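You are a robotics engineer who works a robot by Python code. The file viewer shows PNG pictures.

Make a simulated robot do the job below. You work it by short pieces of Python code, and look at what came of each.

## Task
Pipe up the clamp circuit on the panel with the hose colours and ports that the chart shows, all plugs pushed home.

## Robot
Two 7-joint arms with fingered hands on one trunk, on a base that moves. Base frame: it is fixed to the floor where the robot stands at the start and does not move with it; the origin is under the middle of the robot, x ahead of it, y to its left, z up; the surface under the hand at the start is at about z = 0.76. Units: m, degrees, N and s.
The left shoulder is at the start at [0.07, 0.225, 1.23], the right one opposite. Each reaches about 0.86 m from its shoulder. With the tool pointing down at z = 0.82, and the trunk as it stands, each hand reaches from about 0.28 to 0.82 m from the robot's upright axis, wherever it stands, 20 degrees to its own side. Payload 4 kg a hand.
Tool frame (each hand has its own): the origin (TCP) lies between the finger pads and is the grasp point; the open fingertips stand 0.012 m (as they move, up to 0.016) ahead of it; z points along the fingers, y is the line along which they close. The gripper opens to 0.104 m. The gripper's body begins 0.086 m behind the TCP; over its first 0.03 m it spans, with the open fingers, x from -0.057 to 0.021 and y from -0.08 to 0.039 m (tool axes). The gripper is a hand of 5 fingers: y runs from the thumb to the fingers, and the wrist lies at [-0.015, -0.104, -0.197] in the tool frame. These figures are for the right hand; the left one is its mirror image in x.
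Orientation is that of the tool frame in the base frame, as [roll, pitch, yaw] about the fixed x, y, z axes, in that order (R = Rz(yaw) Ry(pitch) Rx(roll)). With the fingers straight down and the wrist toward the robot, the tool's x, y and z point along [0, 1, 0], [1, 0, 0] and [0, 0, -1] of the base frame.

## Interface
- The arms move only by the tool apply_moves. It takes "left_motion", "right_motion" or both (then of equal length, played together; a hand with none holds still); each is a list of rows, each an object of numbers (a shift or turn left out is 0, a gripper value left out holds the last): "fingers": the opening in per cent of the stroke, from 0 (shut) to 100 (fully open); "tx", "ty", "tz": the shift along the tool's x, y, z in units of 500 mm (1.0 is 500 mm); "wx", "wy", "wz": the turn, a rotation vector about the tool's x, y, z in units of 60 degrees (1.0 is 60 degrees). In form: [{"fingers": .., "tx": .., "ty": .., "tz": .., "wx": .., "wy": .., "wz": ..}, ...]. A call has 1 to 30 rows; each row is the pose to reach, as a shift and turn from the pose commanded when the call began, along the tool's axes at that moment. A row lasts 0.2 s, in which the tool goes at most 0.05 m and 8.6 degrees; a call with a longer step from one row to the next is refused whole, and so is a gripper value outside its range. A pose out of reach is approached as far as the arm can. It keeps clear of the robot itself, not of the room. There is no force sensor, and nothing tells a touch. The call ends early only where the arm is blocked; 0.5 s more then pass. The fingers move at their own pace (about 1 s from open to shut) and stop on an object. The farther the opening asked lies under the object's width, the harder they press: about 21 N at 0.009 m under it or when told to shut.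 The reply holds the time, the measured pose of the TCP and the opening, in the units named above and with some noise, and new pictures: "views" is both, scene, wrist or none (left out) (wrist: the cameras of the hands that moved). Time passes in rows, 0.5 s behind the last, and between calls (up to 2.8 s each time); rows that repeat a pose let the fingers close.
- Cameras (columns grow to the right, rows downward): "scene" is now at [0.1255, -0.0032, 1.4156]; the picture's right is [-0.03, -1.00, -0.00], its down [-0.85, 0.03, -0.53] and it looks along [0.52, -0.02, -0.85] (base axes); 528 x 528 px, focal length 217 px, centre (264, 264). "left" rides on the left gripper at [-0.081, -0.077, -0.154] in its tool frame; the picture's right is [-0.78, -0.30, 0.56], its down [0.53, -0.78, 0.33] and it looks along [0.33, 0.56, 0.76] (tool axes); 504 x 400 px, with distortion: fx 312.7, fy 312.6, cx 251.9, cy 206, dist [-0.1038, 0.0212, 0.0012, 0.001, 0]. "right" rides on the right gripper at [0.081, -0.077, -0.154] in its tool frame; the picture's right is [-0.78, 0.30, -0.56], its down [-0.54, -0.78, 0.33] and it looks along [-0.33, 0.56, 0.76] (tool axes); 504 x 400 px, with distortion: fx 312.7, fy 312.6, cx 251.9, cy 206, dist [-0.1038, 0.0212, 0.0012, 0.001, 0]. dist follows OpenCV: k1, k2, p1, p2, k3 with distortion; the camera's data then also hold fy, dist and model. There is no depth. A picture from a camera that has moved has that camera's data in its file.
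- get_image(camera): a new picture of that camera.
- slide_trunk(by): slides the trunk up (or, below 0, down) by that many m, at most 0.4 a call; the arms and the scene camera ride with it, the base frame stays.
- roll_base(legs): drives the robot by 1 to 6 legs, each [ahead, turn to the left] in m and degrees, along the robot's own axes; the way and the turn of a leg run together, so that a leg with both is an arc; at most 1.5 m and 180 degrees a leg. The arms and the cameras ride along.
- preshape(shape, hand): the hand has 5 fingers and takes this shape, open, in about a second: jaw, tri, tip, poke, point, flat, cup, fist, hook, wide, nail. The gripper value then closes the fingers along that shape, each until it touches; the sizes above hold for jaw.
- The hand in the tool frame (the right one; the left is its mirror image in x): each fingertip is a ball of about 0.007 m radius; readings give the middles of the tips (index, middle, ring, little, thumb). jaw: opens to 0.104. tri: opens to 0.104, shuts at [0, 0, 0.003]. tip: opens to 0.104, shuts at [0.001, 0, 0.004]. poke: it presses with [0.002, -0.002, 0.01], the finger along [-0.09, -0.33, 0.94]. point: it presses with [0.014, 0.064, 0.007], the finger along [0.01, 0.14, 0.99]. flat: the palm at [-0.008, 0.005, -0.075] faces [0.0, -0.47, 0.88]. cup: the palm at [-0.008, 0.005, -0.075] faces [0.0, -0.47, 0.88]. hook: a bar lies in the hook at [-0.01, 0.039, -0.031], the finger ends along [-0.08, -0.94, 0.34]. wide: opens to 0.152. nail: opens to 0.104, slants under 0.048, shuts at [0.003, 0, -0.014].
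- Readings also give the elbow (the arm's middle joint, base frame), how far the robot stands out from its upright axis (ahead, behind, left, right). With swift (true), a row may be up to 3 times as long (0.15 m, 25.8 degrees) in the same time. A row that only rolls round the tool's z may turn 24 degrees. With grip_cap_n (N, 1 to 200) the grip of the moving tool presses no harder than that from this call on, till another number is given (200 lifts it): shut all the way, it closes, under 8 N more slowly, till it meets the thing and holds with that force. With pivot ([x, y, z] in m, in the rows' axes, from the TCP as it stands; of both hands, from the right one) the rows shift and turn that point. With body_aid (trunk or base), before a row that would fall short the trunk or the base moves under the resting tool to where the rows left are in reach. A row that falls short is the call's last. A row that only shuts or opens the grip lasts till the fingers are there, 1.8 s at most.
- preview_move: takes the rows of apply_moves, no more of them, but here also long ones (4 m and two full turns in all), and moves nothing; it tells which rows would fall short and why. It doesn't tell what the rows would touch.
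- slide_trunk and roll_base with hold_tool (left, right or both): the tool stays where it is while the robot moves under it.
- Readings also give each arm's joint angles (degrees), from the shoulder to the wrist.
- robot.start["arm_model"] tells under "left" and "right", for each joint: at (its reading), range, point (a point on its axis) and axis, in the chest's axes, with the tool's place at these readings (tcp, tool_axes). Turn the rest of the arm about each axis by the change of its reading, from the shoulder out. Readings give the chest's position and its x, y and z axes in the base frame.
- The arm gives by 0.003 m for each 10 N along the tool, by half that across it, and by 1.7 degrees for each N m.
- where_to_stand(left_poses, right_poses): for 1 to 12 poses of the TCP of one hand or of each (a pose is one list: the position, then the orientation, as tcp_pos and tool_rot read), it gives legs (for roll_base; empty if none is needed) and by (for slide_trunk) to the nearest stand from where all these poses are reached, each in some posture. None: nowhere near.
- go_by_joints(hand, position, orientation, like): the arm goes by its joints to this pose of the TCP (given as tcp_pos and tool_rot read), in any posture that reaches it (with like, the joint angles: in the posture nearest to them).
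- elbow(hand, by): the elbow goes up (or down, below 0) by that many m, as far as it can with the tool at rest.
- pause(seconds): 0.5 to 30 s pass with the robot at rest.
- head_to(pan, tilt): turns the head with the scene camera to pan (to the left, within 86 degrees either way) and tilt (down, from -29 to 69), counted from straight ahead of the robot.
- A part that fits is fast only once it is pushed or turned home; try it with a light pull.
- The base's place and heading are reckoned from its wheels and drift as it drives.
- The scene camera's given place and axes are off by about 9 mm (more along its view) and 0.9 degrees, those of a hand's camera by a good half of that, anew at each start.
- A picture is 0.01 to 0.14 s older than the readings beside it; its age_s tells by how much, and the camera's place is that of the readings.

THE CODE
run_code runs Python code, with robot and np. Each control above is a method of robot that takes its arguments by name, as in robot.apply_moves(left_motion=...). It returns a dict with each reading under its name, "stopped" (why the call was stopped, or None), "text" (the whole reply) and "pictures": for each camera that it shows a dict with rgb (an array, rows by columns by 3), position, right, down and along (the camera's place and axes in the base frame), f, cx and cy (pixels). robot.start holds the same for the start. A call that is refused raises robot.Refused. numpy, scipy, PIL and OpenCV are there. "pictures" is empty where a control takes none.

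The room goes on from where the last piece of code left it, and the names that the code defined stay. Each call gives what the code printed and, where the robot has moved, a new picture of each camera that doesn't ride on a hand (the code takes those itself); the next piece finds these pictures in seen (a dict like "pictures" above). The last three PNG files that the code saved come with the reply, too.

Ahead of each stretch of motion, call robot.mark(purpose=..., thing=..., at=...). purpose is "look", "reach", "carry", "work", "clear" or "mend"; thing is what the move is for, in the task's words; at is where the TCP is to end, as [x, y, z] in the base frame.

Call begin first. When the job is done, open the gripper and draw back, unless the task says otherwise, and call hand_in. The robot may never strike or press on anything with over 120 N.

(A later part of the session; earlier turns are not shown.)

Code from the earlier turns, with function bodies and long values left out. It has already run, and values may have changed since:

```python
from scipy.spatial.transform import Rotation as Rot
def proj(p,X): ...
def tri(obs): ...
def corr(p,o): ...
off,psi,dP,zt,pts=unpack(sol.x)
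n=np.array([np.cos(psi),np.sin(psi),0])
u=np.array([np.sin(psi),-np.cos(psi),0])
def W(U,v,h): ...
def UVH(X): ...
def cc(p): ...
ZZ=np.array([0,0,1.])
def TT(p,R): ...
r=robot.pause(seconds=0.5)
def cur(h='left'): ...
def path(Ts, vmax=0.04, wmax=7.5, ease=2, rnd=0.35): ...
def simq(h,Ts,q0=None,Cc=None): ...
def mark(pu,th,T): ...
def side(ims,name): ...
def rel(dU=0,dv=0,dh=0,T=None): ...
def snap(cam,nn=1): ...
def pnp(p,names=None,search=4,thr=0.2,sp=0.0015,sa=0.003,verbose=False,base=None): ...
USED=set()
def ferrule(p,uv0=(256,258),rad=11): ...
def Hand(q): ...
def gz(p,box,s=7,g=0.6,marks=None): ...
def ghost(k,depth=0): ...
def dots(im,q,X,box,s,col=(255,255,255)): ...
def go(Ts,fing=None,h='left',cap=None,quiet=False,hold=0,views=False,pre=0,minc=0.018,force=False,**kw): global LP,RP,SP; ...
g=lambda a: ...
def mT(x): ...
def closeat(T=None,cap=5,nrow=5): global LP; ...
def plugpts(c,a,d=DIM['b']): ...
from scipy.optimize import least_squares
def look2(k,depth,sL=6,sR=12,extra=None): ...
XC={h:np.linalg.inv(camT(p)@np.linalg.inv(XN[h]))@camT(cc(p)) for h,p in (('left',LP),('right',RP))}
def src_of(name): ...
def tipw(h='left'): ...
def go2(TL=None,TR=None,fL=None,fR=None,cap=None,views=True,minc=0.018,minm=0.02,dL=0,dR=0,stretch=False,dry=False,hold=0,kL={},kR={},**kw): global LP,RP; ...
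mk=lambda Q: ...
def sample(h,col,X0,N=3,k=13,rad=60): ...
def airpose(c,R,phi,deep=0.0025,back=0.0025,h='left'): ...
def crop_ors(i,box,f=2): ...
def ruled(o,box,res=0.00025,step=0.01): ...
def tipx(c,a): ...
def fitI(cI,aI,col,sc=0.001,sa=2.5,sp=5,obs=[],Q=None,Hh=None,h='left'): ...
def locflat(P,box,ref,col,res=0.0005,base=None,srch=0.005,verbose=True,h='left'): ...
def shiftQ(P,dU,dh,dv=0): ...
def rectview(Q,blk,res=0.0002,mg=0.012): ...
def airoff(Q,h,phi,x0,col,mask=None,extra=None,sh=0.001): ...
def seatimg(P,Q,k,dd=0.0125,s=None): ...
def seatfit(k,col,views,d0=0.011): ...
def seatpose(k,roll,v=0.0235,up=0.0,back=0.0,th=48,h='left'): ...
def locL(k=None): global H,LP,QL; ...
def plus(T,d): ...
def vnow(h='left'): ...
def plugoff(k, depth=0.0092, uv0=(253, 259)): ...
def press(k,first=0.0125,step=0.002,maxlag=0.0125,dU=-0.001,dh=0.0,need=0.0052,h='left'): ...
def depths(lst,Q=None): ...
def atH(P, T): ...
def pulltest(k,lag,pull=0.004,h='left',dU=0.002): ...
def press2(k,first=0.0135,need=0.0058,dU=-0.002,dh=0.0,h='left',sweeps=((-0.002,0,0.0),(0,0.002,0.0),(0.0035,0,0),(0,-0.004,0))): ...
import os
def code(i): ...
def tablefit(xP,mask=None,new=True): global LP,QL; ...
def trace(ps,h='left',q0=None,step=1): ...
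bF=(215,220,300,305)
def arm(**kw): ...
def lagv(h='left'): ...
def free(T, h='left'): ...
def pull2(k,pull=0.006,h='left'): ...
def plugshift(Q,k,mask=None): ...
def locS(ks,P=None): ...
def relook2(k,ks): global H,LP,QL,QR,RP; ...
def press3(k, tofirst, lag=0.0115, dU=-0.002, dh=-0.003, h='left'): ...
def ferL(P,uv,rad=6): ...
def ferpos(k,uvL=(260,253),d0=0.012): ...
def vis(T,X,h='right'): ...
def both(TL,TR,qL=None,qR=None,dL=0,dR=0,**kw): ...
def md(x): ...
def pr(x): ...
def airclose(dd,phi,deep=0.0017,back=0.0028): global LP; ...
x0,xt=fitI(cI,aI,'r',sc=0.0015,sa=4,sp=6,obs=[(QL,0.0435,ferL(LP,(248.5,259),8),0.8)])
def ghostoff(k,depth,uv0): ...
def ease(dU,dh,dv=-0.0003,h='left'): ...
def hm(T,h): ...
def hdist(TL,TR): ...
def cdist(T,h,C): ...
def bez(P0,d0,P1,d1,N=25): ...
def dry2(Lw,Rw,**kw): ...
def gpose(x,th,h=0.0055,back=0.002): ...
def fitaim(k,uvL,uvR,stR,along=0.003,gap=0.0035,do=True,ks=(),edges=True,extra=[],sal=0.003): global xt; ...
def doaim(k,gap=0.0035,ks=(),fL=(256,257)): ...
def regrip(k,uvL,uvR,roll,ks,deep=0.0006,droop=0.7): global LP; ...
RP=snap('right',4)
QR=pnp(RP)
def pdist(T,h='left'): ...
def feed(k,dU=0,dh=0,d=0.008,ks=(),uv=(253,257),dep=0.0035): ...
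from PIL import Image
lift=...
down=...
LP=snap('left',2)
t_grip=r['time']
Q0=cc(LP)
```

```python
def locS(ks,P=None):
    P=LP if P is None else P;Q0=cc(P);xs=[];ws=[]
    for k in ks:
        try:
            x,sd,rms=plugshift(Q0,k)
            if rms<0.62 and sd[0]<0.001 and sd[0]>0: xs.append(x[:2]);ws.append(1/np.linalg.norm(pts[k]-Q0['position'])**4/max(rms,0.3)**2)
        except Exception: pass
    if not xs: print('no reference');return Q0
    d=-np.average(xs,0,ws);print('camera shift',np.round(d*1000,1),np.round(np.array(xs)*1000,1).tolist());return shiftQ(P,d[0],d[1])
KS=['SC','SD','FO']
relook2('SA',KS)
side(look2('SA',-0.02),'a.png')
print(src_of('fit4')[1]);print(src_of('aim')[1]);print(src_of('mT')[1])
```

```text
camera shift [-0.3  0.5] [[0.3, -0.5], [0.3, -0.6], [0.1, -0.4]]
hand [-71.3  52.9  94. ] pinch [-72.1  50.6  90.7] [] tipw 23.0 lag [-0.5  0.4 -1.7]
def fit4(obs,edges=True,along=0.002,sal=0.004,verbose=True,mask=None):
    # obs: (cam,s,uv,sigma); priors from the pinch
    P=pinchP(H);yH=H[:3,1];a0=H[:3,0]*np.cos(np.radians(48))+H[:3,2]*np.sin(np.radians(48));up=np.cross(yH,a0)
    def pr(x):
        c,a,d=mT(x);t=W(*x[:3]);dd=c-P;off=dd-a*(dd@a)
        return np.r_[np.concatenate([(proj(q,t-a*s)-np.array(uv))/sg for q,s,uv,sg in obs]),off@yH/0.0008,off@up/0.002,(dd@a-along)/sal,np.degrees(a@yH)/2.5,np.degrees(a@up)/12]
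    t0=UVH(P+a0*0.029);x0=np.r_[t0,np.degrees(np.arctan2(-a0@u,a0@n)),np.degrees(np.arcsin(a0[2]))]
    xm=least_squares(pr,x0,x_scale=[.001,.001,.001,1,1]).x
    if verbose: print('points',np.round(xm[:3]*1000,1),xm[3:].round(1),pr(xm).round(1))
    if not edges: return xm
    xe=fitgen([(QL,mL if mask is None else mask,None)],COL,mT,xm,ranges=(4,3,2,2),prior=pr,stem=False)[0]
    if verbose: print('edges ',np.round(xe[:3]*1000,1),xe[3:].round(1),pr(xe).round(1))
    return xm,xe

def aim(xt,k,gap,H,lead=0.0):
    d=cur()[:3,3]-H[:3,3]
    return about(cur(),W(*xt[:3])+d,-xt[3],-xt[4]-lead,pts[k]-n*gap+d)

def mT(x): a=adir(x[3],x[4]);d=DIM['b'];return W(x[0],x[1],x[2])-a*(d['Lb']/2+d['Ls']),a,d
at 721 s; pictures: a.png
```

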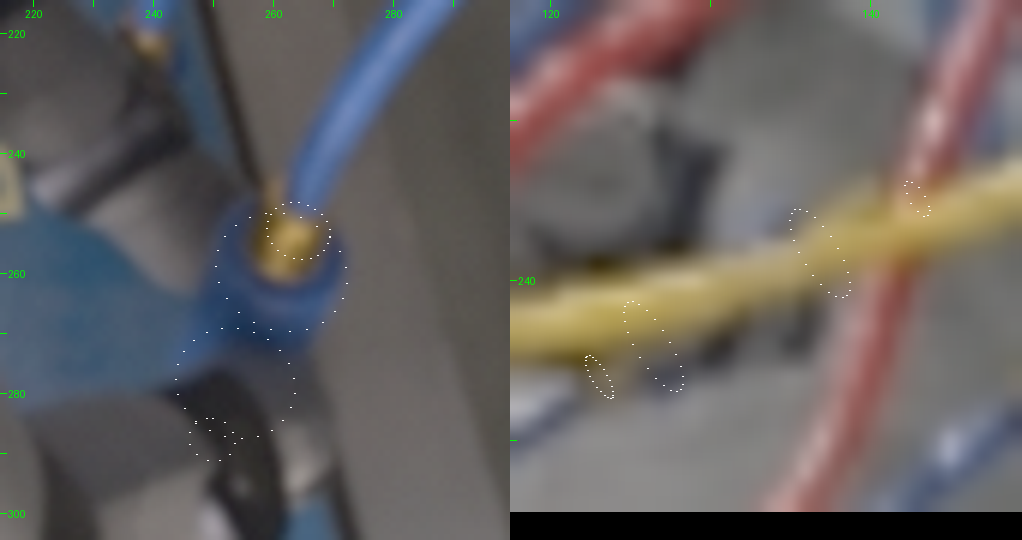

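```python
LP=snap('left',6);RP=snap('right',8);QR=pnp(RP);QL=locS(KS);H=Hand(QL)
fitaim('SA',(262,255.5),(123,246.3),None,along=0.003,do=False,ks=KS)
SP=snap('scene',8);QS=cc(SP);c,a,d=mT(xt)
bb=(200,265,250,310)
side([dots(gz(SP,bb,s=14),QS,plugpts(c,a),bb,14),gz(RP,(105,215,165,265),s=12)],'a.png');os.remove('t.png')
```

```text
camera shift [-0.3  0.5] [[0.3, -0.5], [0.3, -0.6], [0.1, -0.4]]
points [-72.1  23.   92.7] [-0.7  6.5] [ 0.2 -0.5  0.4 -1.5 -0.5 -0.6 -0.8  0.4  0.9]
edges  [-70.9  22.7  86.1] [-2.  -1.7] [ 0.7 -0.9  0.6 -1.2  0.  -1.9 -0.6  0.6  0.2]
inhand [ 0.8  0.  -2.5] port [-72.3   0.   86.7]
at 721 s; pictures: b.png, a.png
```

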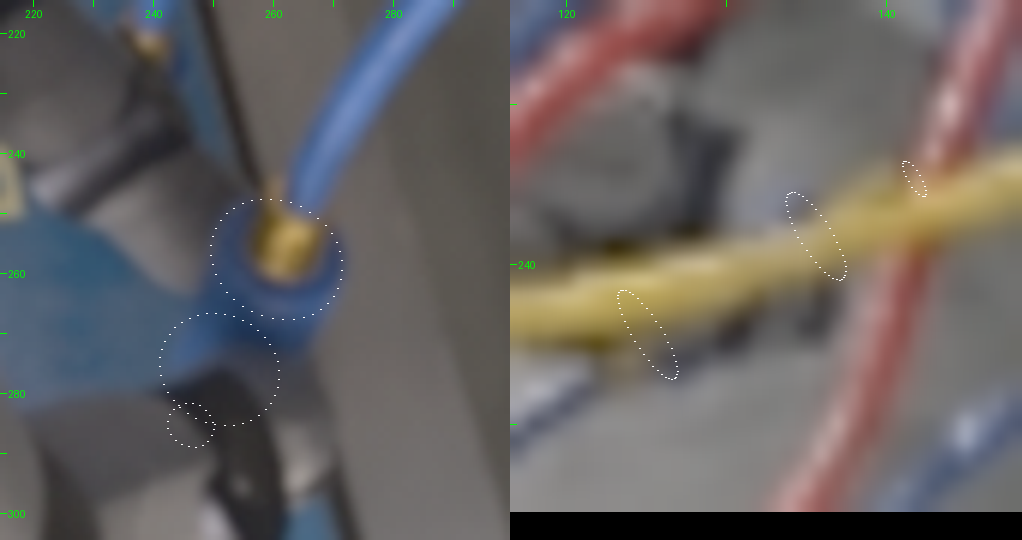

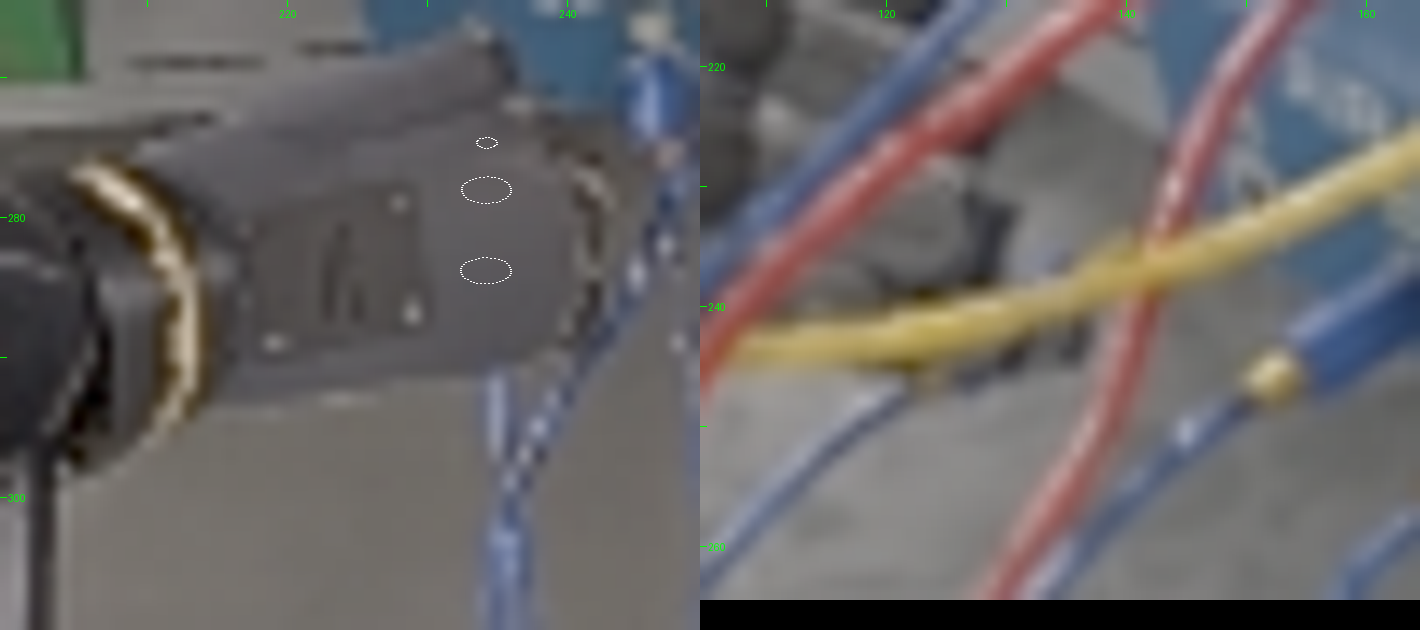

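```python
gz(SP,(225,190,355,325),s=9).save('a.png');gz(RP,(30,80,300,390),s=4).save('b.png');os.remove('t.png')
print(np.round(UVH(QR['position']),3),np.round(UVH(cur('right')[:3,3]),3));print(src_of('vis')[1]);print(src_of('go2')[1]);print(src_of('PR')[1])
```

```text
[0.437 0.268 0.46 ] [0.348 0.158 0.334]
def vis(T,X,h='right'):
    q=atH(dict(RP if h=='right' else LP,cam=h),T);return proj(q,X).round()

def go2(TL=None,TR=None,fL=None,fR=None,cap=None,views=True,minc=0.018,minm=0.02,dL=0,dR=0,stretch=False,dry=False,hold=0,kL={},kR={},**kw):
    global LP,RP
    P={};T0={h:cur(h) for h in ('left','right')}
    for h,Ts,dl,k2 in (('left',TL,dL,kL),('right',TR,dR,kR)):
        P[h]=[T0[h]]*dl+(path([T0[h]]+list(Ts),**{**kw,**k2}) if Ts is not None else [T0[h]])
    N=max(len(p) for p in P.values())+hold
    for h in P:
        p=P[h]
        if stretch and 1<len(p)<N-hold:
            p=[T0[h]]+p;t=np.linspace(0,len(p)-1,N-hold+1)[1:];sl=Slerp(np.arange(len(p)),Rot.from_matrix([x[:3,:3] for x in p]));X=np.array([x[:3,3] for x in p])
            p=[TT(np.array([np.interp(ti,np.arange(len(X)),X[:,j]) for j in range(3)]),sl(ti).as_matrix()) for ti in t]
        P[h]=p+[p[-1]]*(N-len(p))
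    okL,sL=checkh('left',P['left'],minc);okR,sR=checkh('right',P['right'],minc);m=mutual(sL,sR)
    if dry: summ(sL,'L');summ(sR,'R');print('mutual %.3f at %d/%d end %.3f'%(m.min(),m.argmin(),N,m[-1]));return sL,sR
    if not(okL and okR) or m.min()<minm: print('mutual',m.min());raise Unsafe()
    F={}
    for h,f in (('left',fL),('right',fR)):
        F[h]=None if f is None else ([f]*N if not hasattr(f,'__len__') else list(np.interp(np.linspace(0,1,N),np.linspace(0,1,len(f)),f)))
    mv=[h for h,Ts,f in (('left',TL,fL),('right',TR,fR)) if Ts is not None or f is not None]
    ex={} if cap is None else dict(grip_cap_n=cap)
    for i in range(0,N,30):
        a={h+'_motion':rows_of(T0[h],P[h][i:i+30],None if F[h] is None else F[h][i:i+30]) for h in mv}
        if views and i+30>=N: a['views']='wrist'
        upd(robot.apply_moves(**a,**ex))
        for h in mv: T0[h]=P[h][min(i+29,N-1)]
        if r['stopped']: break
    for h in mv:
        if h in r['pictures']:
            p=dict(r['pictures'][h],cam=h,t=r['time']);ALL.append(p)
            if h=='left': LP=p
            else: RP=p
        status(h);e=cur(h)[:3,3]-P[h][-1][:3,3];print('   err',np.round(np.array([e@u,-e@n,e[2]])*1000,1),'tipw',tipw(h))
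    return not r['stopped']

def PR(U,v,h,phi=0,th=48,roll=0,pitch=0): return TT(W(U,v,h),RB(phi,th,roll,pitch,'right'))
at 721 s; pictures: a.png, b.png
```

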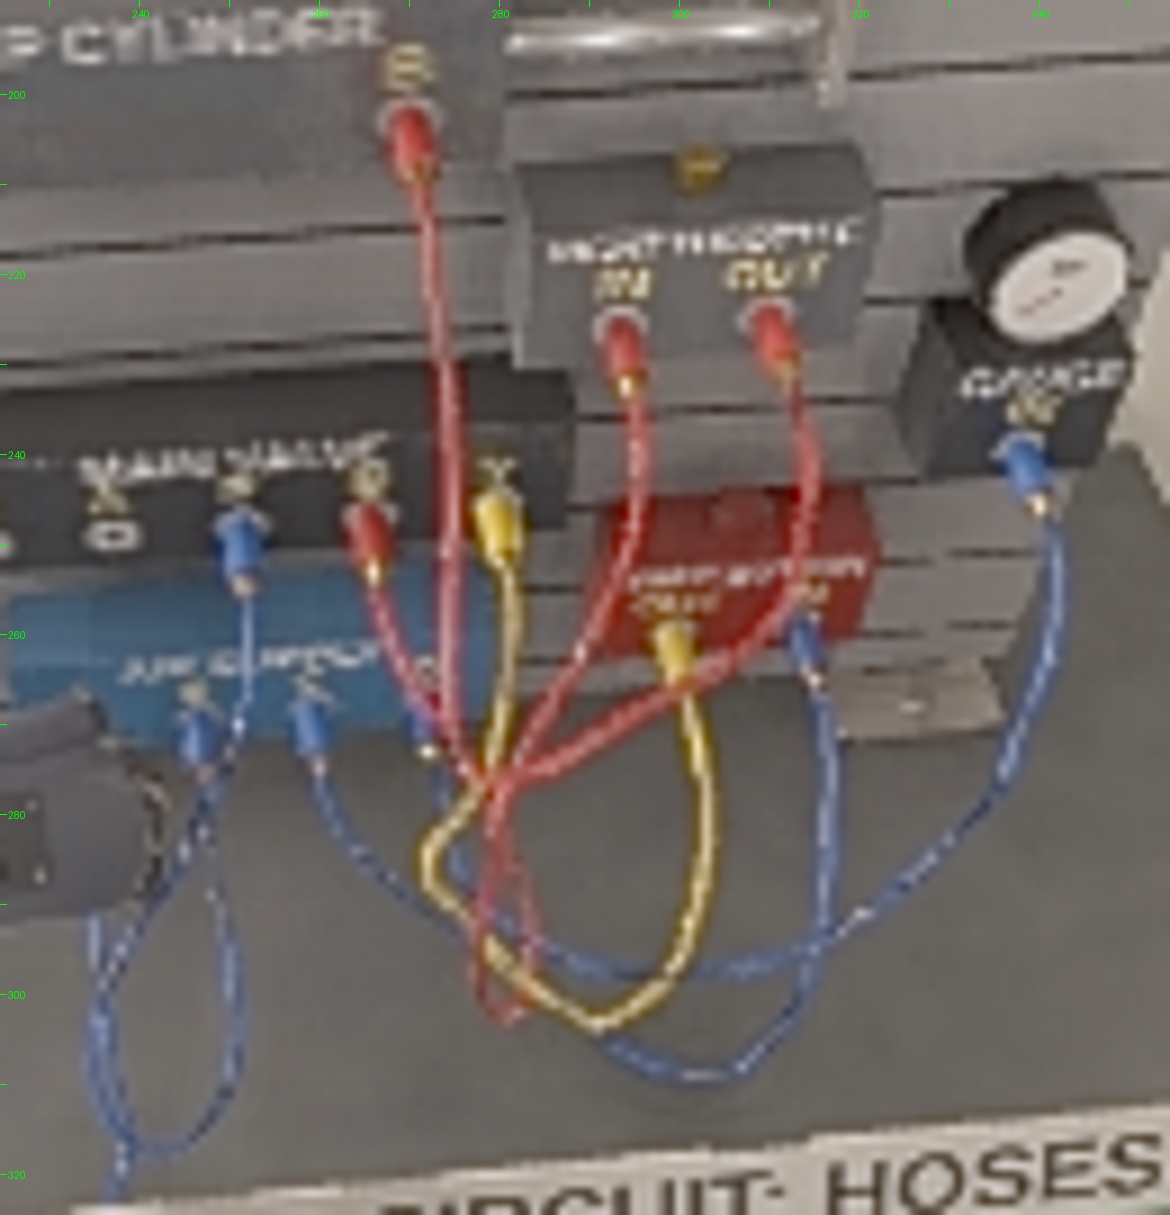

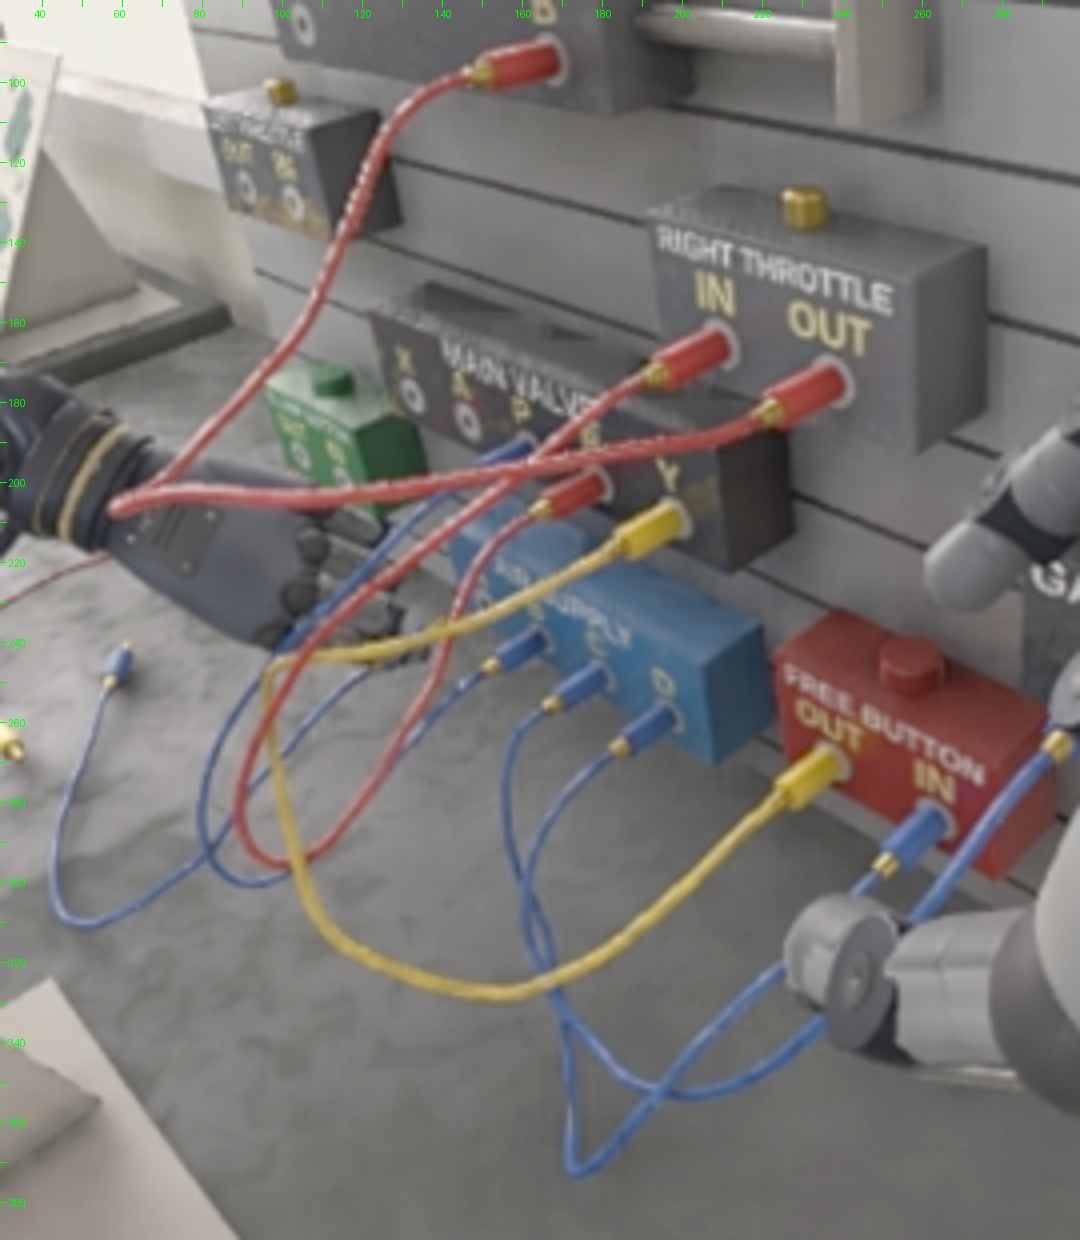

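```python
PS_={'RO':[(420,172),(440,330),(452,450),(448,620),(452,735),(485,783),(560,762),(680,695),(770,630),(805,540),(810,460),(790,370)],
'RI':[(628,385),(640,460),(620,570),(575,665),(515,770),(490,860),(478,970),(500,1022),(528,1000),(530,920),(505,830),(450,740),(400,660),(373,572)],
'MY':[(505,560),(513,650),(495,760),(440,825),(430,880),(490,945),(540,995),(600,1025),(665,980),(703,880),(707,780),(680,680)],
'MP':[(245,585),(245,690),(205,830),(140,925),(100,1010),(97,1090),(130,1145),(175,1150),(225,1090),(238,1000),(215,880),(205,775)],
'SD':[(430,750),(445,840),(490,930),(600,1035),(700,1078),(750,1060),(810,980),(832,800),(815,680)],
'SC':[(318,765),(350,845),(440,915),(560,960),(680,975),(800,950),(920,875),(1005,775),(1057,600),(1042,505)]}
PR_={'RO':[(480,75),(410,110),(360,200),(305,325),(230,410),(150,490),(115,510),(190,490),(310,497),(460,475),(620,445),(710,430),(767,412)],
'RI':[(655,375),(560,440),(440,535),(330,620),(270,720),(240,810),(260,858),(300,865),(350,815),(410,730),(440,660),(465,590),(495,540),(542,510)],
'MY':[(617,545),(520,595),(420,640),(330,655),(280,662),(268,700),(285,810),(315,915),(400,975),(510,993),(620,940),(710,865),(785,797)],
'MP':[(470,475),(400,535),(320,615),(250,690),(208,770),(205,850),(245,885),(295,870),(360,800),(420,730),(492,665)]}
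def dens(P,N=70):
    P=np.array(P,float);s_=np.r_[0,np.cumsum(np.linalg.norm(np.diff(P,axis=0),axis=1))];t=np.linspace(0,s_[-1],N);return np.c_[np.interp(t,s_,P[:,0]),np.interp(t,s_,P[:,1])]
from scipy.interpolate import CubicSpline
from scipy.spatial import cKDTree
HO={}
for k in PR_:
    A=dens(PS_[k],300)/9+[225,190]-0.5;B=dens(PR_[k],300)/4+[30,80]-0.5
    X0=np.array([tri([(QS,A[i]),(QR,B[i])])[0] for i in np.linspace(0,299,11).astype(int)])
    def cv(x): return CubicSpline(np.linspace(0,1,11),x.reshape(-1,3))(np.linspace(0,1,120))
    def f_(x):
        C=cv(x);a_=proj(QS,C);b_=proj(QR,C);ds=np.linalg.norm(np.diff(C,axis=0),axis=1)
        return np.r_[cKDTree(A).query(a_)[0]/0.7,cKDTree(B).query(b_)[0],cKDTree(a_).query(A[::6])[0]/1.5,cKDTree(b_).query(B[::6])[0]/2,(ds-0.41/119)/0.002,(x[:3]-X0[0])/0.001,(x[-3:]-X0[-1])/0.001]
    so=least_squares(f_,X0.ravel(),x_scale=0.01,diff_step=1e-4,max_nfev=60);HO[k]=cv(so.x)
    print(k,round(so.cost,1),np.round(np.array([UVH(p) for p in HO[k][::12]])*1000).astype(int).tolist())
```

```text
RO 27.5 [[60, 28, 377], [60, 66, 364], [62, 92, 336], [59, 119, 309], [55, 150, 290], [64, 179, 282], [104, 179, 302], [142, 155, 303], [164, 123, 302], [180, 77, 295]]
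RI 26.8 [[132, 28, 285], [128, 67, 276], [114, 98, 258], [92, 125, 235], [76, 147, 212], [66, 177, 170], [80, 180, 144], [87, 143, 158], [74, 106, 175], [55, 71, 193]]
MY 28.2 [[95, 28, 203], [90, 72, 202], [77, 114, 199], [54, 147, 198], [63, 163, 176], [93, 178, 141], [118, 170, 111], [146, 143, 95], [165, 107, 103], [172, 67, 112]]
MP 17.3 [[-1, 30, 203], [-5, 64, 189], [-17, 94, 169], [-38, 117, 142], [-63, 137, 109], [-70, 163, 70], [-49, 170, 39], [-23, 144, 48], [-19, 108, 67], [-23, 69, 79]]
at 721 s; pictures: none, as the robot has not moved
```

```python
HX=np.vstack(list(HO.values()))
PLX=np.vstack([pts[k]-n*v for k in USED for v in (0.005,0.015,0.025)])
def clear(C,k,vs=(0,0.01,0.02,0.03,0.045,0.065),dh=0.002):
    out=[]
    for v in vs:
        P=pts[k]-n*v+ZZ*dh;d=P-C;L=np.linalg.norm(d);e=d/L;m=1
        for X,rad in ((HX,0.0025),(PLX,0.006)):
            t=(X-C)@e;ok=(t>0.02)&(t<L-0.005);dd=(np.linalg.norm((X-C)-t[:,None]*e,axis=1)-rad)*L/np.maximum(t,0.02)
            if ok.any(): m=min(m,dd[ok].min())
        out.append(m)
    return np.array(out)
REM=['SA','KI','MX','KO','MA','LI','LO','CA']
C0=QR['position']
for k in REM: print(k,np.round(clear(C0,k)*1000).astype(int))
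res=[]
for U_ in np.arange(0.28,0.5,0.04):
  for v_ in np.arange(0.12,0.40,0.015):
    for h_ in np.arange(0.2,0.6,0.015):
        C=W(U_,v_,h_);sc=[min(clear(C,k).min(),0.012) for k in REM]
        res.append((U_,v_,h_,*sc))
res=np.array(res)
good=(res[:,3:]>0.005).sum(1)
idx=[i for i in np.argsort(-(good+res[:,3:].mean(1)*20)) if res[i,3]>0.006][:30]
for i in idx: print(np.round(res[i,:3],3),np.round(res[i,3:]*1000).astype(int))
```

```text
SA [ 2  2 -2  0 -2  4]
KI [ 3  1 -2 -3  3 12]
MX [39 37 34 32 27 20]
KO [21 16 12  8  1 -1]
MA [20 18 16 14 10  4]
LI [26 32 39 46 56 68]
LO [51 58 65 72 81 94]
CA [57 62 67 73 82 95]
[0.32  0.315 0.35 ] [11 12 12 12 12 12 12 12]
[0.32  0.315 0.335] [10 12 12 12 12 12 12 12]
[0.36  0.345 0.365] [ 9 12 12 12 12 12 12 12]
[0.28  0.285 0.335] [ 8 12 12 12 12 12 12 12]
[0.28  0.285 0.32 ] [12 12 12 12 12  8 12 12]
[0.36  0.345 0.38 ] [ 8 12 12 12 12 12 12 12]
[0.36 0.33 0.38] [ 8 12 12 12 12 12 12 12]
[0.32 0.3  0.35] [ 8 12 12 12 12 12 12 12]
[0.4   0.375 0.395] [ 7 12 12 12 12 12 12 12]
[0.4   0.375 0.38 ] [ 7 12 12 12 12 12 12 12]
[0.36  0.345 0.35 ] [ 7 12 12 12 12 12 12 12]
[0.28 0.3  0.32] [ 7 12 12 12 12 12 12 12]
[0.32  0.315 0.365] [ 6 12 12 12 12 12 12 12]
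[0.28 0.27 0.32] [ 8 12 12 12 12  7 12 12]
[0.4   0.375 0.41 ] [ 6 12  9 12 12 12 12 12]
[0.28  0.12  0.455] [ 8 12 12 11 12  7 12 12]
[0.44  0.39  0.425] [ 6 12  6 12 12 12 12 12]
[0.32  0.12  0.515] [12 12 12  1 12 12 12 12]
[0.4  0.36 0.41] [ 8 12  5 12 12 12 12 12]
[0.32  0.375 0.5  ] [12 12 12 12 -2 12 12 12]
[0.28  0.375 0.455] [12 12 12 12 -2 12 12 12]
[0.28 0.12 0.47] [12 12 12 -2 12 12 12 12]
[0.28  0.39  0.455] [12 12 12 12 -2 12 12 12]
[0.28  0.36  0.455] [12 12 10 12  0 12 12 12]
[0.32  0.39  0.485] [12 12  9 12  0 12 12 12]
[0.36 0.39 0.53] [12 12  9 12  0 12 12 12]
[0.32 0.36 0.5 ] [12 12 10 12  0 12 12 12]
[0.28  0.12  0.485] [12 11 12 -1 12 12 12 12]
[0.36  0.39  0.545] [12 12 12 12 -3 12 12 12]
[0.32  0.375 0.515] [10 12 12 12 -1 12 12 12]
at 721 s; pictures: none, as the robot has not moved
```

```python
chartP=np.array([W(U_,0.28+t*0.09,0.252*(1-t)) for U_ in np.linspace(-0.098,0.345,24) for t in np.linspace(0,1,8)])
T0R=cur('right');X0c=T0R@XC['right'];XCi=np.linalg.inv(XC['right'])
tg=np.array([pts[k]-n*0.03 for k in REM]);cand=[]
for Cp in ([0.32,0.315,0.345],[0.36,0.345,0.368],[0.40,0.375,0.39]):
    C=W(*Cp);e0=tg.mean(0)-X0c[:3,3];e0/=np.linalg.norm(e0);e1=tg.mean(0)-C;e1/=np.linalg.norm(e1)
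    ax=np.cross(e0,e1);Ra=Rot.from_rotvec(ax/np.linalg.norm(ax)*np.arcsin(np.linalg.norm(ax))).as_matrix()
    for roll in range(-80,81,20):
      for pan in (-8,0,10):
        Rc=Rot.from_rotvec(e1*np.radians(roll)).as_matrix()@Ra@X0c[:3,:3];Rc=Rc@Rot.from_rotvec([0,np.radians(pan),0]).as_matrix()
        T=TT(C,Rc)@XCi;px=vis(T,tg)
        if px[:,0].min()<25 or px[:,0].max()>215 or px[:,1].min()<25 or px[:,1].max()>375: continue
        ps=path([T0R,T],vmax=0.04,wmax=8);s=simq('right',ps)
        if not all(x[1] for x in s): continue
        ch=min(cdist(p,'right',chartP) for p in ps);ho=min(cdist(p,'right',HX) for p in ps)
        cand.append((min(ch,ho),Cp,roll,pan,ch,ho,np.min([x[2] for x in s],0),len(ps),T,s[-1][0],px))
cand.sort(key=lambda c:-c[0])
for c_ in cand[:16]: print(c_[1],c_[2],c_[3],'chart %.3f hose %.3f'%(c_[4],c_[5]),np.round(c_[6],3),c_[7],np.round(UVH(c_[8][:3,3]),3),np.round(c_[9]),c_[10].min(0),c_[10].max(0))
```

```text
[0.36, 0.345, 0.368] -80 0 chart 0.118 hose 0.126 [0.118 0.189] 13 [0.256 0.188 0.384] [  31.   68.  -37.  109.  154.  -43. -119.] [ 33. 138.] [194. 226.]
[0.36, 0.345, 0.368] -60 0 chart 0.106 hose 0.118 [0.117 0.186] 10 [0.271 0.179 0.355] [  31.   67.  -41.  104.  157.  -42. -106.] [ 59. 122.] [181. 244.]
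[0.36, 0.345, 0.368] -40 0 chart 0.079 hose 0.117 [0.089 0.192] 8 [0.281 0.18  0.322] [ 30.  67. -45. 101. 160. -40. -93.] [63. 98.] [159. 253.]
[0.32, 0.315, 0.345] -80 0 chart 0.081 hose 0.076 [0.08  0.163] 13 [0.216 0.159 0.364] [  33.   59.  -41.  107.  145.  -40. -115.] [ 26. 136.] [203. 231.]
[0.4, 0.375, 0.39] -40 -8 chart 0.074 hose 0.160 [0.105 0.522] 7 [0.306 0.224 0.328] [ 34.  74. -49. 100. 161. -49. -90.] [117. 107.] [199. 244.]
[0.36, 0.345, 0.368] -40 -8 chart 0.067 hose 0.107 [0.08  0.184] 7 [0.264 0.194 0.308] [ 35.  66. -50.  99. 155. -45. -87.] [114. 100.] [204. 250.]
[0.32, 0.315, 0.345] -60 0 chart 0.082 hose 0.064 [0.081 0.161] 10 [0.23  0.15  0.334] [  33.   58.  -44.  101.  149.  -39. -102.] [ 54. 117.] [189. 251.]
[0.32, 0.315, 0.345] -40 0 chart 0.081 hose 0.064 [0.072 0.159] 8 [0.239 0.15  0.301] [ 33.  58. -47.  98. 153. -36. -90.] [59. 90.] [164. 261.]
[0.32, 0.315, 0.345] -40 -8 chart 0.073 hose 0.056 [0.069 0.157] 7 [0.222 0.164 0.287] [ 37.  57. -52.  96. 149. -42. -85.] [111.  92.] [209. 258.]
[0.32, 0.315, 0.345] -20 0 chart 0.055 hose 0.074 [0.043 0.166] 6 [0.242 0.161 0.269] [ 31.  59. -51.  96. 157. -33. -77.] [69. 71.] [138. 259.]
[0.32, 0.315, 0.345] -20 -8 chart 0.049 hose 0.064 [0.038 0.165] 6 [0.222 0.177 0.262] [ 35.  57. -55.  95. 154. -40. -73.] [120.  76.] [185. 257.]
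[0.36, 0.345, 0.368] -20 0 chart 0.049 hose 0.123 [0.058 0.202] 5 [0.284 0.191 0.289] [ 28.  67. -47.  99. 162. -37. -79.] [71. 81.] [135. 252.]
[0.36, 0.345, 0.368] -20 -8 chart 0.040 hose 0.113 [0.049 0.196] 5 [0.264 0.206 0.283] [ 33.  66. -53.  98. 160. -43. -75.] [122.  85.] [182. 250.]
[0.32, 0.315, 0.345] 0 0 chart 0.027 hose 0.090 [0.015 0.179] 6 [0.238 0.181 0.241] [ 29.  60. -55.  97. 160. -29. -64.] [68. 64.] [148. 248.]
[0.32, 0.315, 0.345] 0 -8 chart 0.024 hose 0.077 [0.007 0.172] 7 [0.216 0.195 0.242] [ 32.  59. -58.  95. 159. -36. -61.] [119.  70.] [193. 247.]
[0.36, 0.345, 0.368] 0 0 chart 0.018 hose 0.133 [0.026 0.22 ] 5 [0.281 0.211 0.262] [ 23.  68. -47. 100. 162. -33. -63.] [71. 75.] [144. 242.]
at 721 s; pictures: none, as the robot has not moved
```

```python
c_=[c for c in cand if c[1][0]==0.32 and c[2]==-40 and c[3]==-8][0];TRp=c_[8]
mark('look','side view of the plug and the remaining ports',TRp)
go2(None,[free(TRp,'right')],vmax=0.04,wmax=8)
LP=snap('left',4);RP=snap('right',6);QR=pnp(RP,verbose=True,search=6);QL=locS(KS);H=Hand(QL);print(tipw())
side(look2('SA',-0.02),'a.png');Image.fromarray(g(RP['rgb'])).resize((1008,800),Image.BICUBIC).save('b.png')
```

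```text
t 723.2 right UVH [220.3 165.4 287.4] q [ 32  54 -44  96 141 -44 -79] sw 71 clr [ 7.  16.3] grip 0.0496 hs 0.539 
   err [0.3 3.  1.3] tipw 66.0
pnp right ['CA', 'LO', 'LI', 'MX', 'MA', 'SA'] shift mm [0.2 0.2 0.5] deg [-0.16  0.05  0.18] rms 0.05
camera shift [ 0.8 -0.8] [[-0.6, 0.8], [-0.8, 0.7], [-1.6, 0.6]]
23.0
at 723 s; pictures: scene, a.png, b.png
```

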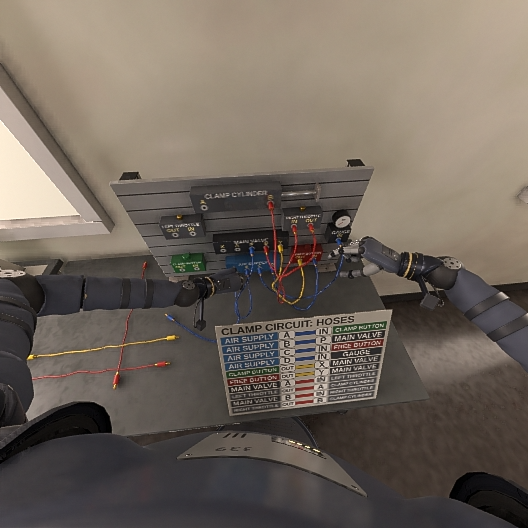

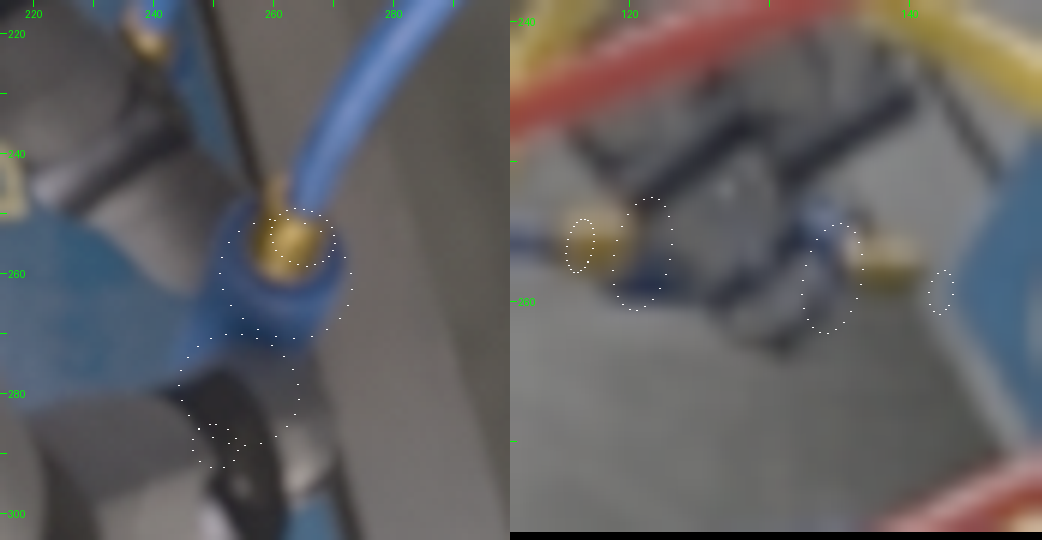

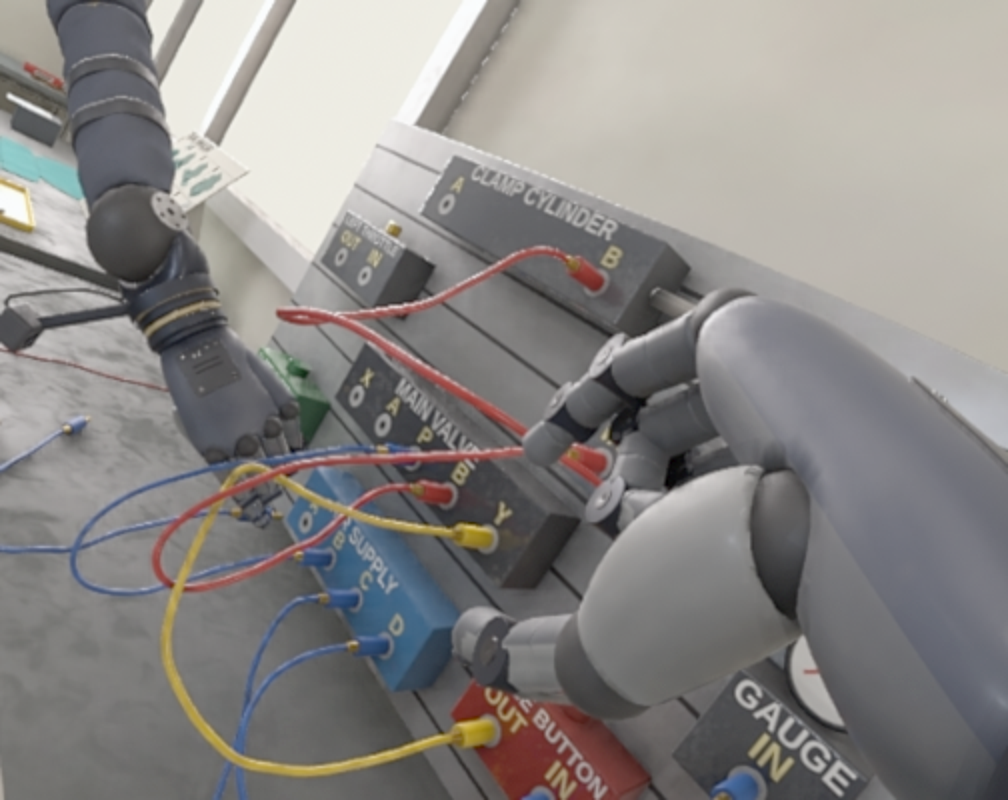

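```python
fitaim('SA',(262,255.5),(117.6,255.7),(138.2,257.3),along=0.002,do=True,ks=KS)
```

```text
points [-71.6  22.8  90.4] [-0.3  2.9] [-0.2 -0.5 -0.3 -0.2  0.7  0.2 -1.2 -0.8 -0.7  0.1  0.6]
edges  [-73.   22.1  88.3] [2.2 1. ] [ 0.7 -0.7  0.2  0.7 -0.3  1.6 -1.6 -1.4 -0.5 -0.9  0.5]
inhand [ 0.2 -0.9 -2.3] port [-72.3   0.   86.7]
t 724.6 left UVH [-72.3  34.4  93.5] q [  60   50 -104   95  -24  -15   46] sw 104 clr [10.5  5.9] grip 0.0055 hs 0.539 
   err [ 1.1 -0.2  0.3] tips [ -1.5  10.4   4.4   0.3 -12.6   3.4]
camera shift [ 5.1 -0.9] [[-5.1, 0.9]]
hand [-68.3  31.9  92.4] pinch [-69.1  29.8  89. ] [] tipw 23.0 lag [-0.7  0.2 -2. ]
ferrule off dU 1.6 dh 0.5 at depth -3.5 [262.2 254.7]
11.899999999999977
at 725 s; pictures: scene, b.png, a.png
```

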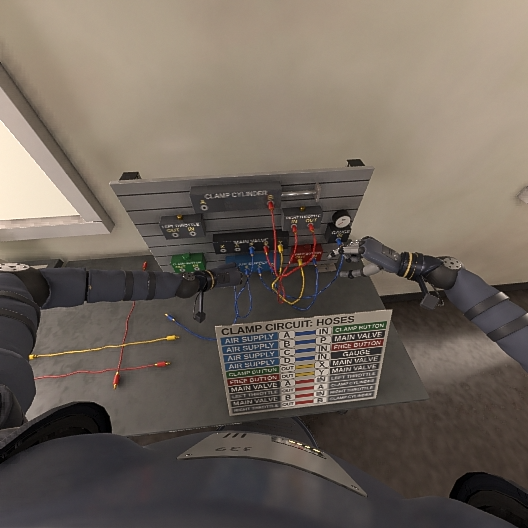

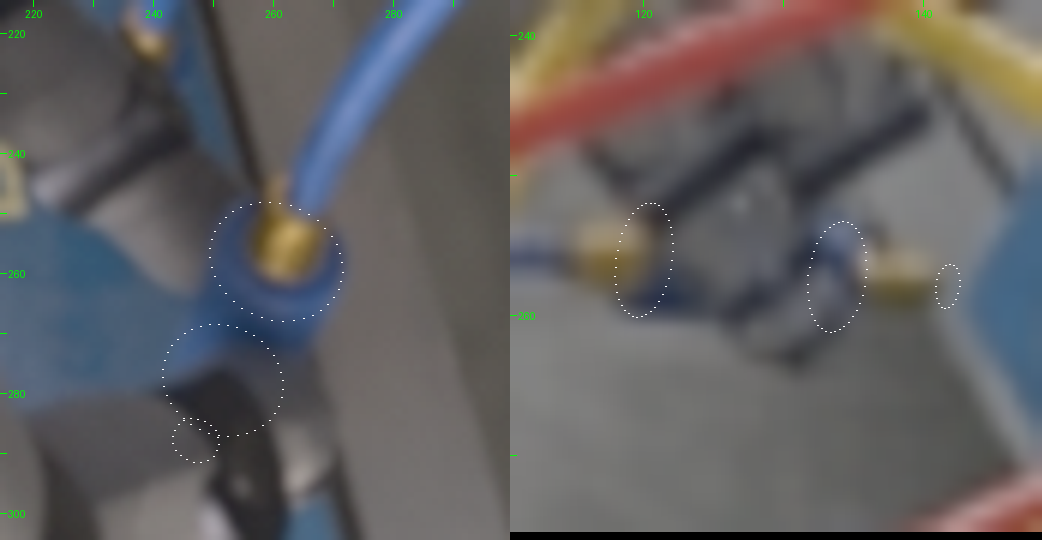

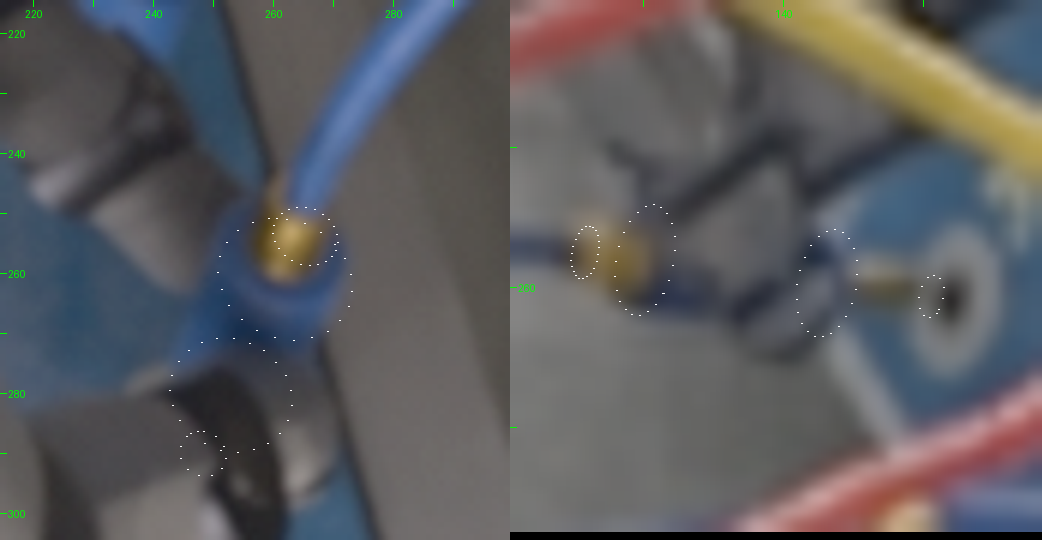

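```python
LP=snap('left',6);RP=snap('right',8);QR=pnp(RP,names=[j for j in pts if j not in USED and j!='SA']);Q0=cc(LP)
for k in ['SB','SC','SD','FO','FI','G']:
    try: x,sd,rms=plugshift(Q0,k);print(k,np.round(x[:2]*1000,1),np.round(sd[:2]*1000,1),round(rms,2),proj(Q0,pts[k]))
    except Exception as e: print(k,e)
QL=shiftQ(LP,0.0008,-0.0008);H=Hand(QL);ghostoff('SA',-0.0035,(262,255))
bb=(170,60,300,320);X=np.vstack([ghost(k,0.0128) for k in ('SB','SC','SD','FO')]+[ghost('SA',-0.0035)])
side([dots(gz(LP,bb,s=4),QL,X,bb,4)]+look2('SA',-0.0035),'a.png')
```

```text
SB [ 5.8 -1.9] [0.6 0.6] 0.64 [232.8773 226.7816]
SC [-3.  1.] [0.3 0.3] 0.62 [221.9235 180.5218]
SD [-3.4  1.1] [0.3 0.3] 0.65 [213.2173 143.3692]
FO [-5.   0.9] [0.6 0.3] 0.54 [173.5501  84.3245]
FI [-4.5  0.1] [0.7 0.4] 0.21 [170.7588  62.1736]
G [-9.4 -0.1] [0.9 0.6] 0.54 [94.5327 33.603 ]
ferrule off dU -2.7 dh 0.6 at depth -3.5 [262.2 254.7]
at 725 s; pictures: a.png
```

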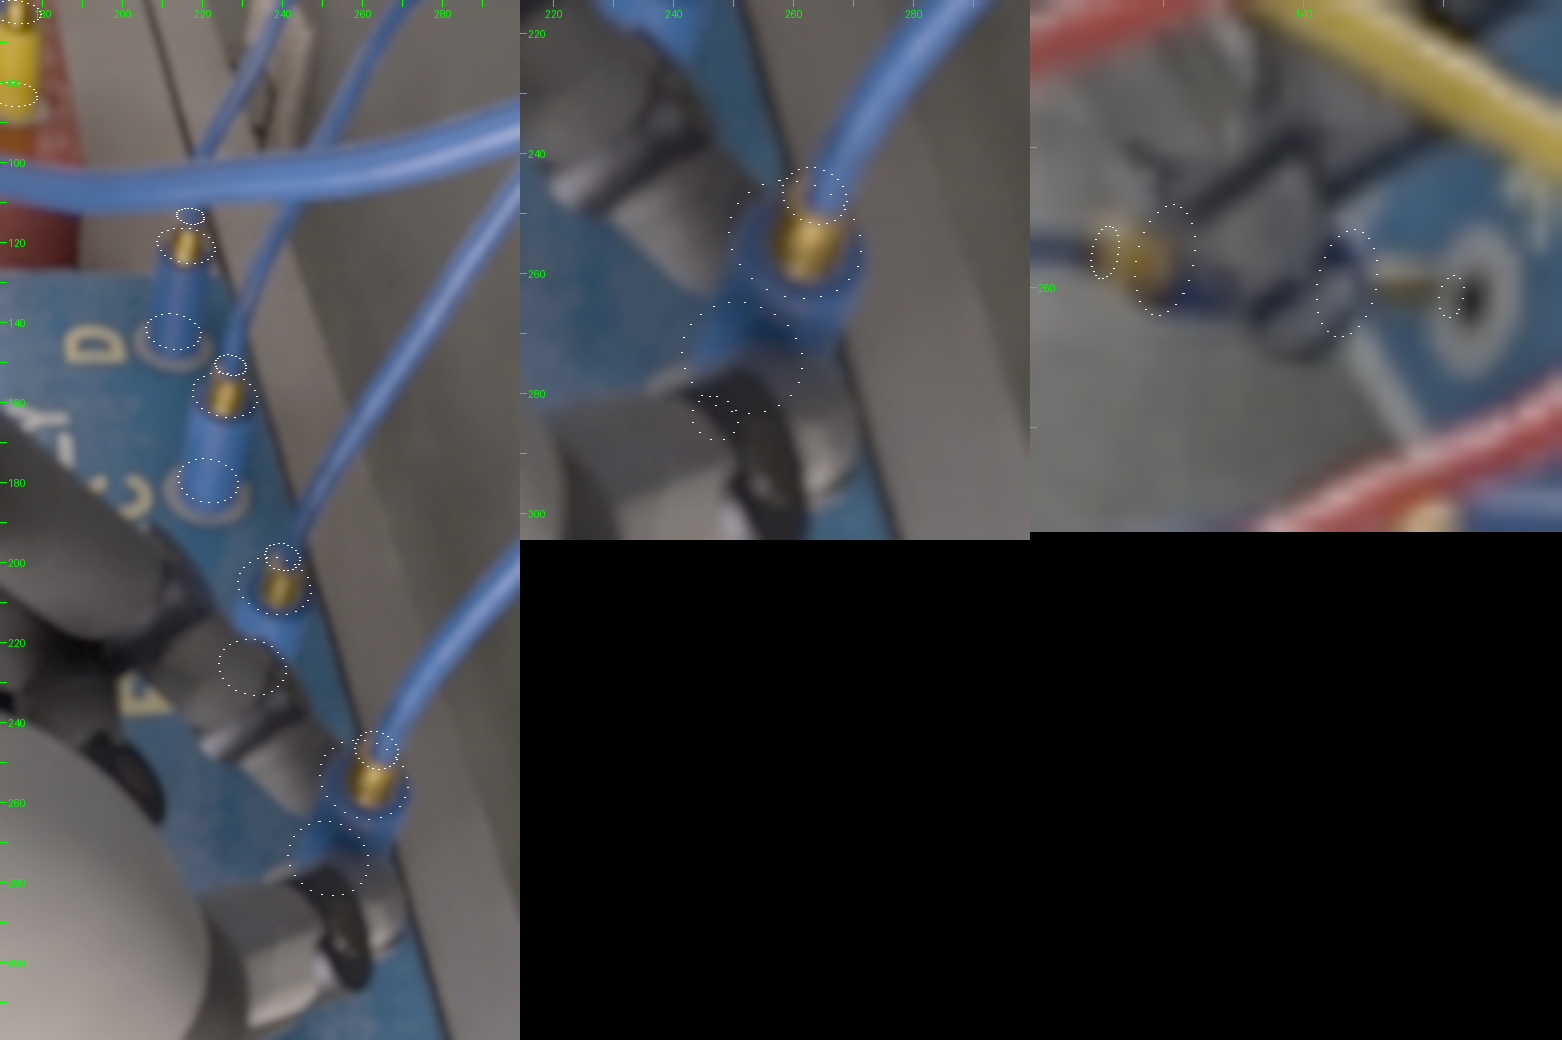

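```python
def locS(ks,P=None,rings=None):
    P=LP if P is None else P;Q0=cc(P);X=[];uv=[];sg=[]
    for k in ks:
        try:
            x,sd,rms=plugshift(Q0,k)
            if rms<0.7 and 0<sd[0]<0.001: c=pts[k]-n*0.014;X.append(c);uv.append(proj(Q0,c+u*x[0]+ZZ*x[1]));sg.append(0.5+rms)
        except Exception: pass
    if not X: print('no reference');return Q0
    X=np.array(X);uv=np.array(uv);sg=np.array(sg)[:,None]*0.5
    so=least_squares(lambda o:np.r_[((proj(corr(Q0,o),X)-uv)/sg).ravel(),o[:3]/0.0012,o[3:]/0.005],np.zeros(6),loss='soft_l1',x_scale=0.001)
    Q=corr(Q0,so.x);print('cam',len(X),np.round(so.x[:3]*1000,1),np.round(np.degrees(so.x[3:]),2),'res',np.round(np.abs(proj(Q,X)-uv).max(),1));return Q
QL=locS(KS+['FI']);ghostoff('SA',-0.0035,(262,255))
KS=['SC','SD','FO','FI']
o=feed('SA',0.0,-0.0002,ks=KS,uv=(261,255))
```

```text
cam 4 [ 0.4 -1.3  0. ] [ 0.16  0.03 -0.11] res 0.4
ferrule off dU -1.5 dh 0.4 at depth -3.5 [262.2 254.7]
t 726.3 left UVH [-72.8  26.3  92. ] q [  60   49 -104   93  -24  -14   46] sw 103 clr [11.   5.1] grip 0.0 hs 0.539 
   err [-0.5 -0.  -1.3] tips [-1.8  4.7  3.9  0.3 -9.   2.8]
cam 3 [ 0.1 -1.  -0. ] [ 0.09 -0.01 -0.1 ] res 1.2
hand [-71.2  25.1  91.7] pinch [-73.1  23.5  88.6] [] tipw 13.7 lag [-0.2  0.2 -0.8]
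ferrule off dU nan dh nan at depth 3.5 [nan nan]
at 727 s; pictures: scene, a.png
```

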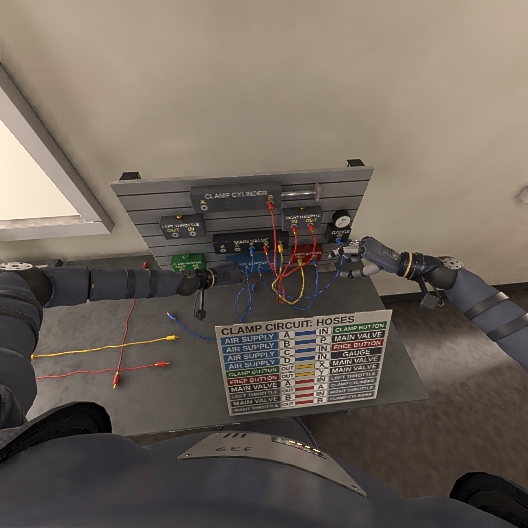

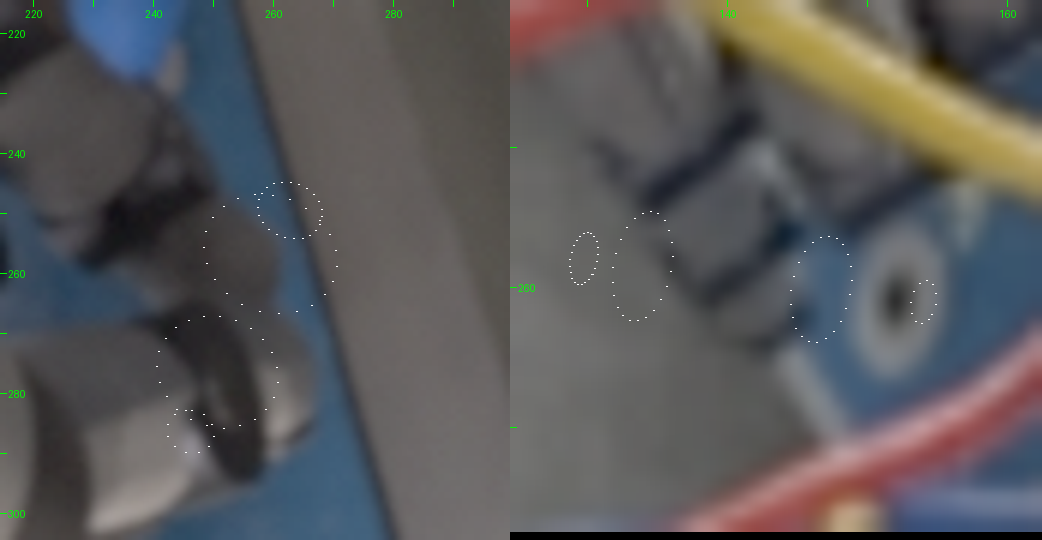

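```python
SP=snap('scene',8);QS=cc(SP)
gz(SP,(150,255,280,350),s=9).save('a.png');os.remove('t.png')
Image.fromarray(g(LP['rgb'])).resize((1008,800),Image.BICUBIC).save('b.png');Image.fromarray(g(RP['rgb'])).resize((1008,800),Image.BICUBIC).save('c.png')
```

```text
at 727 s; pictures: a.png, b.png, c.png
```

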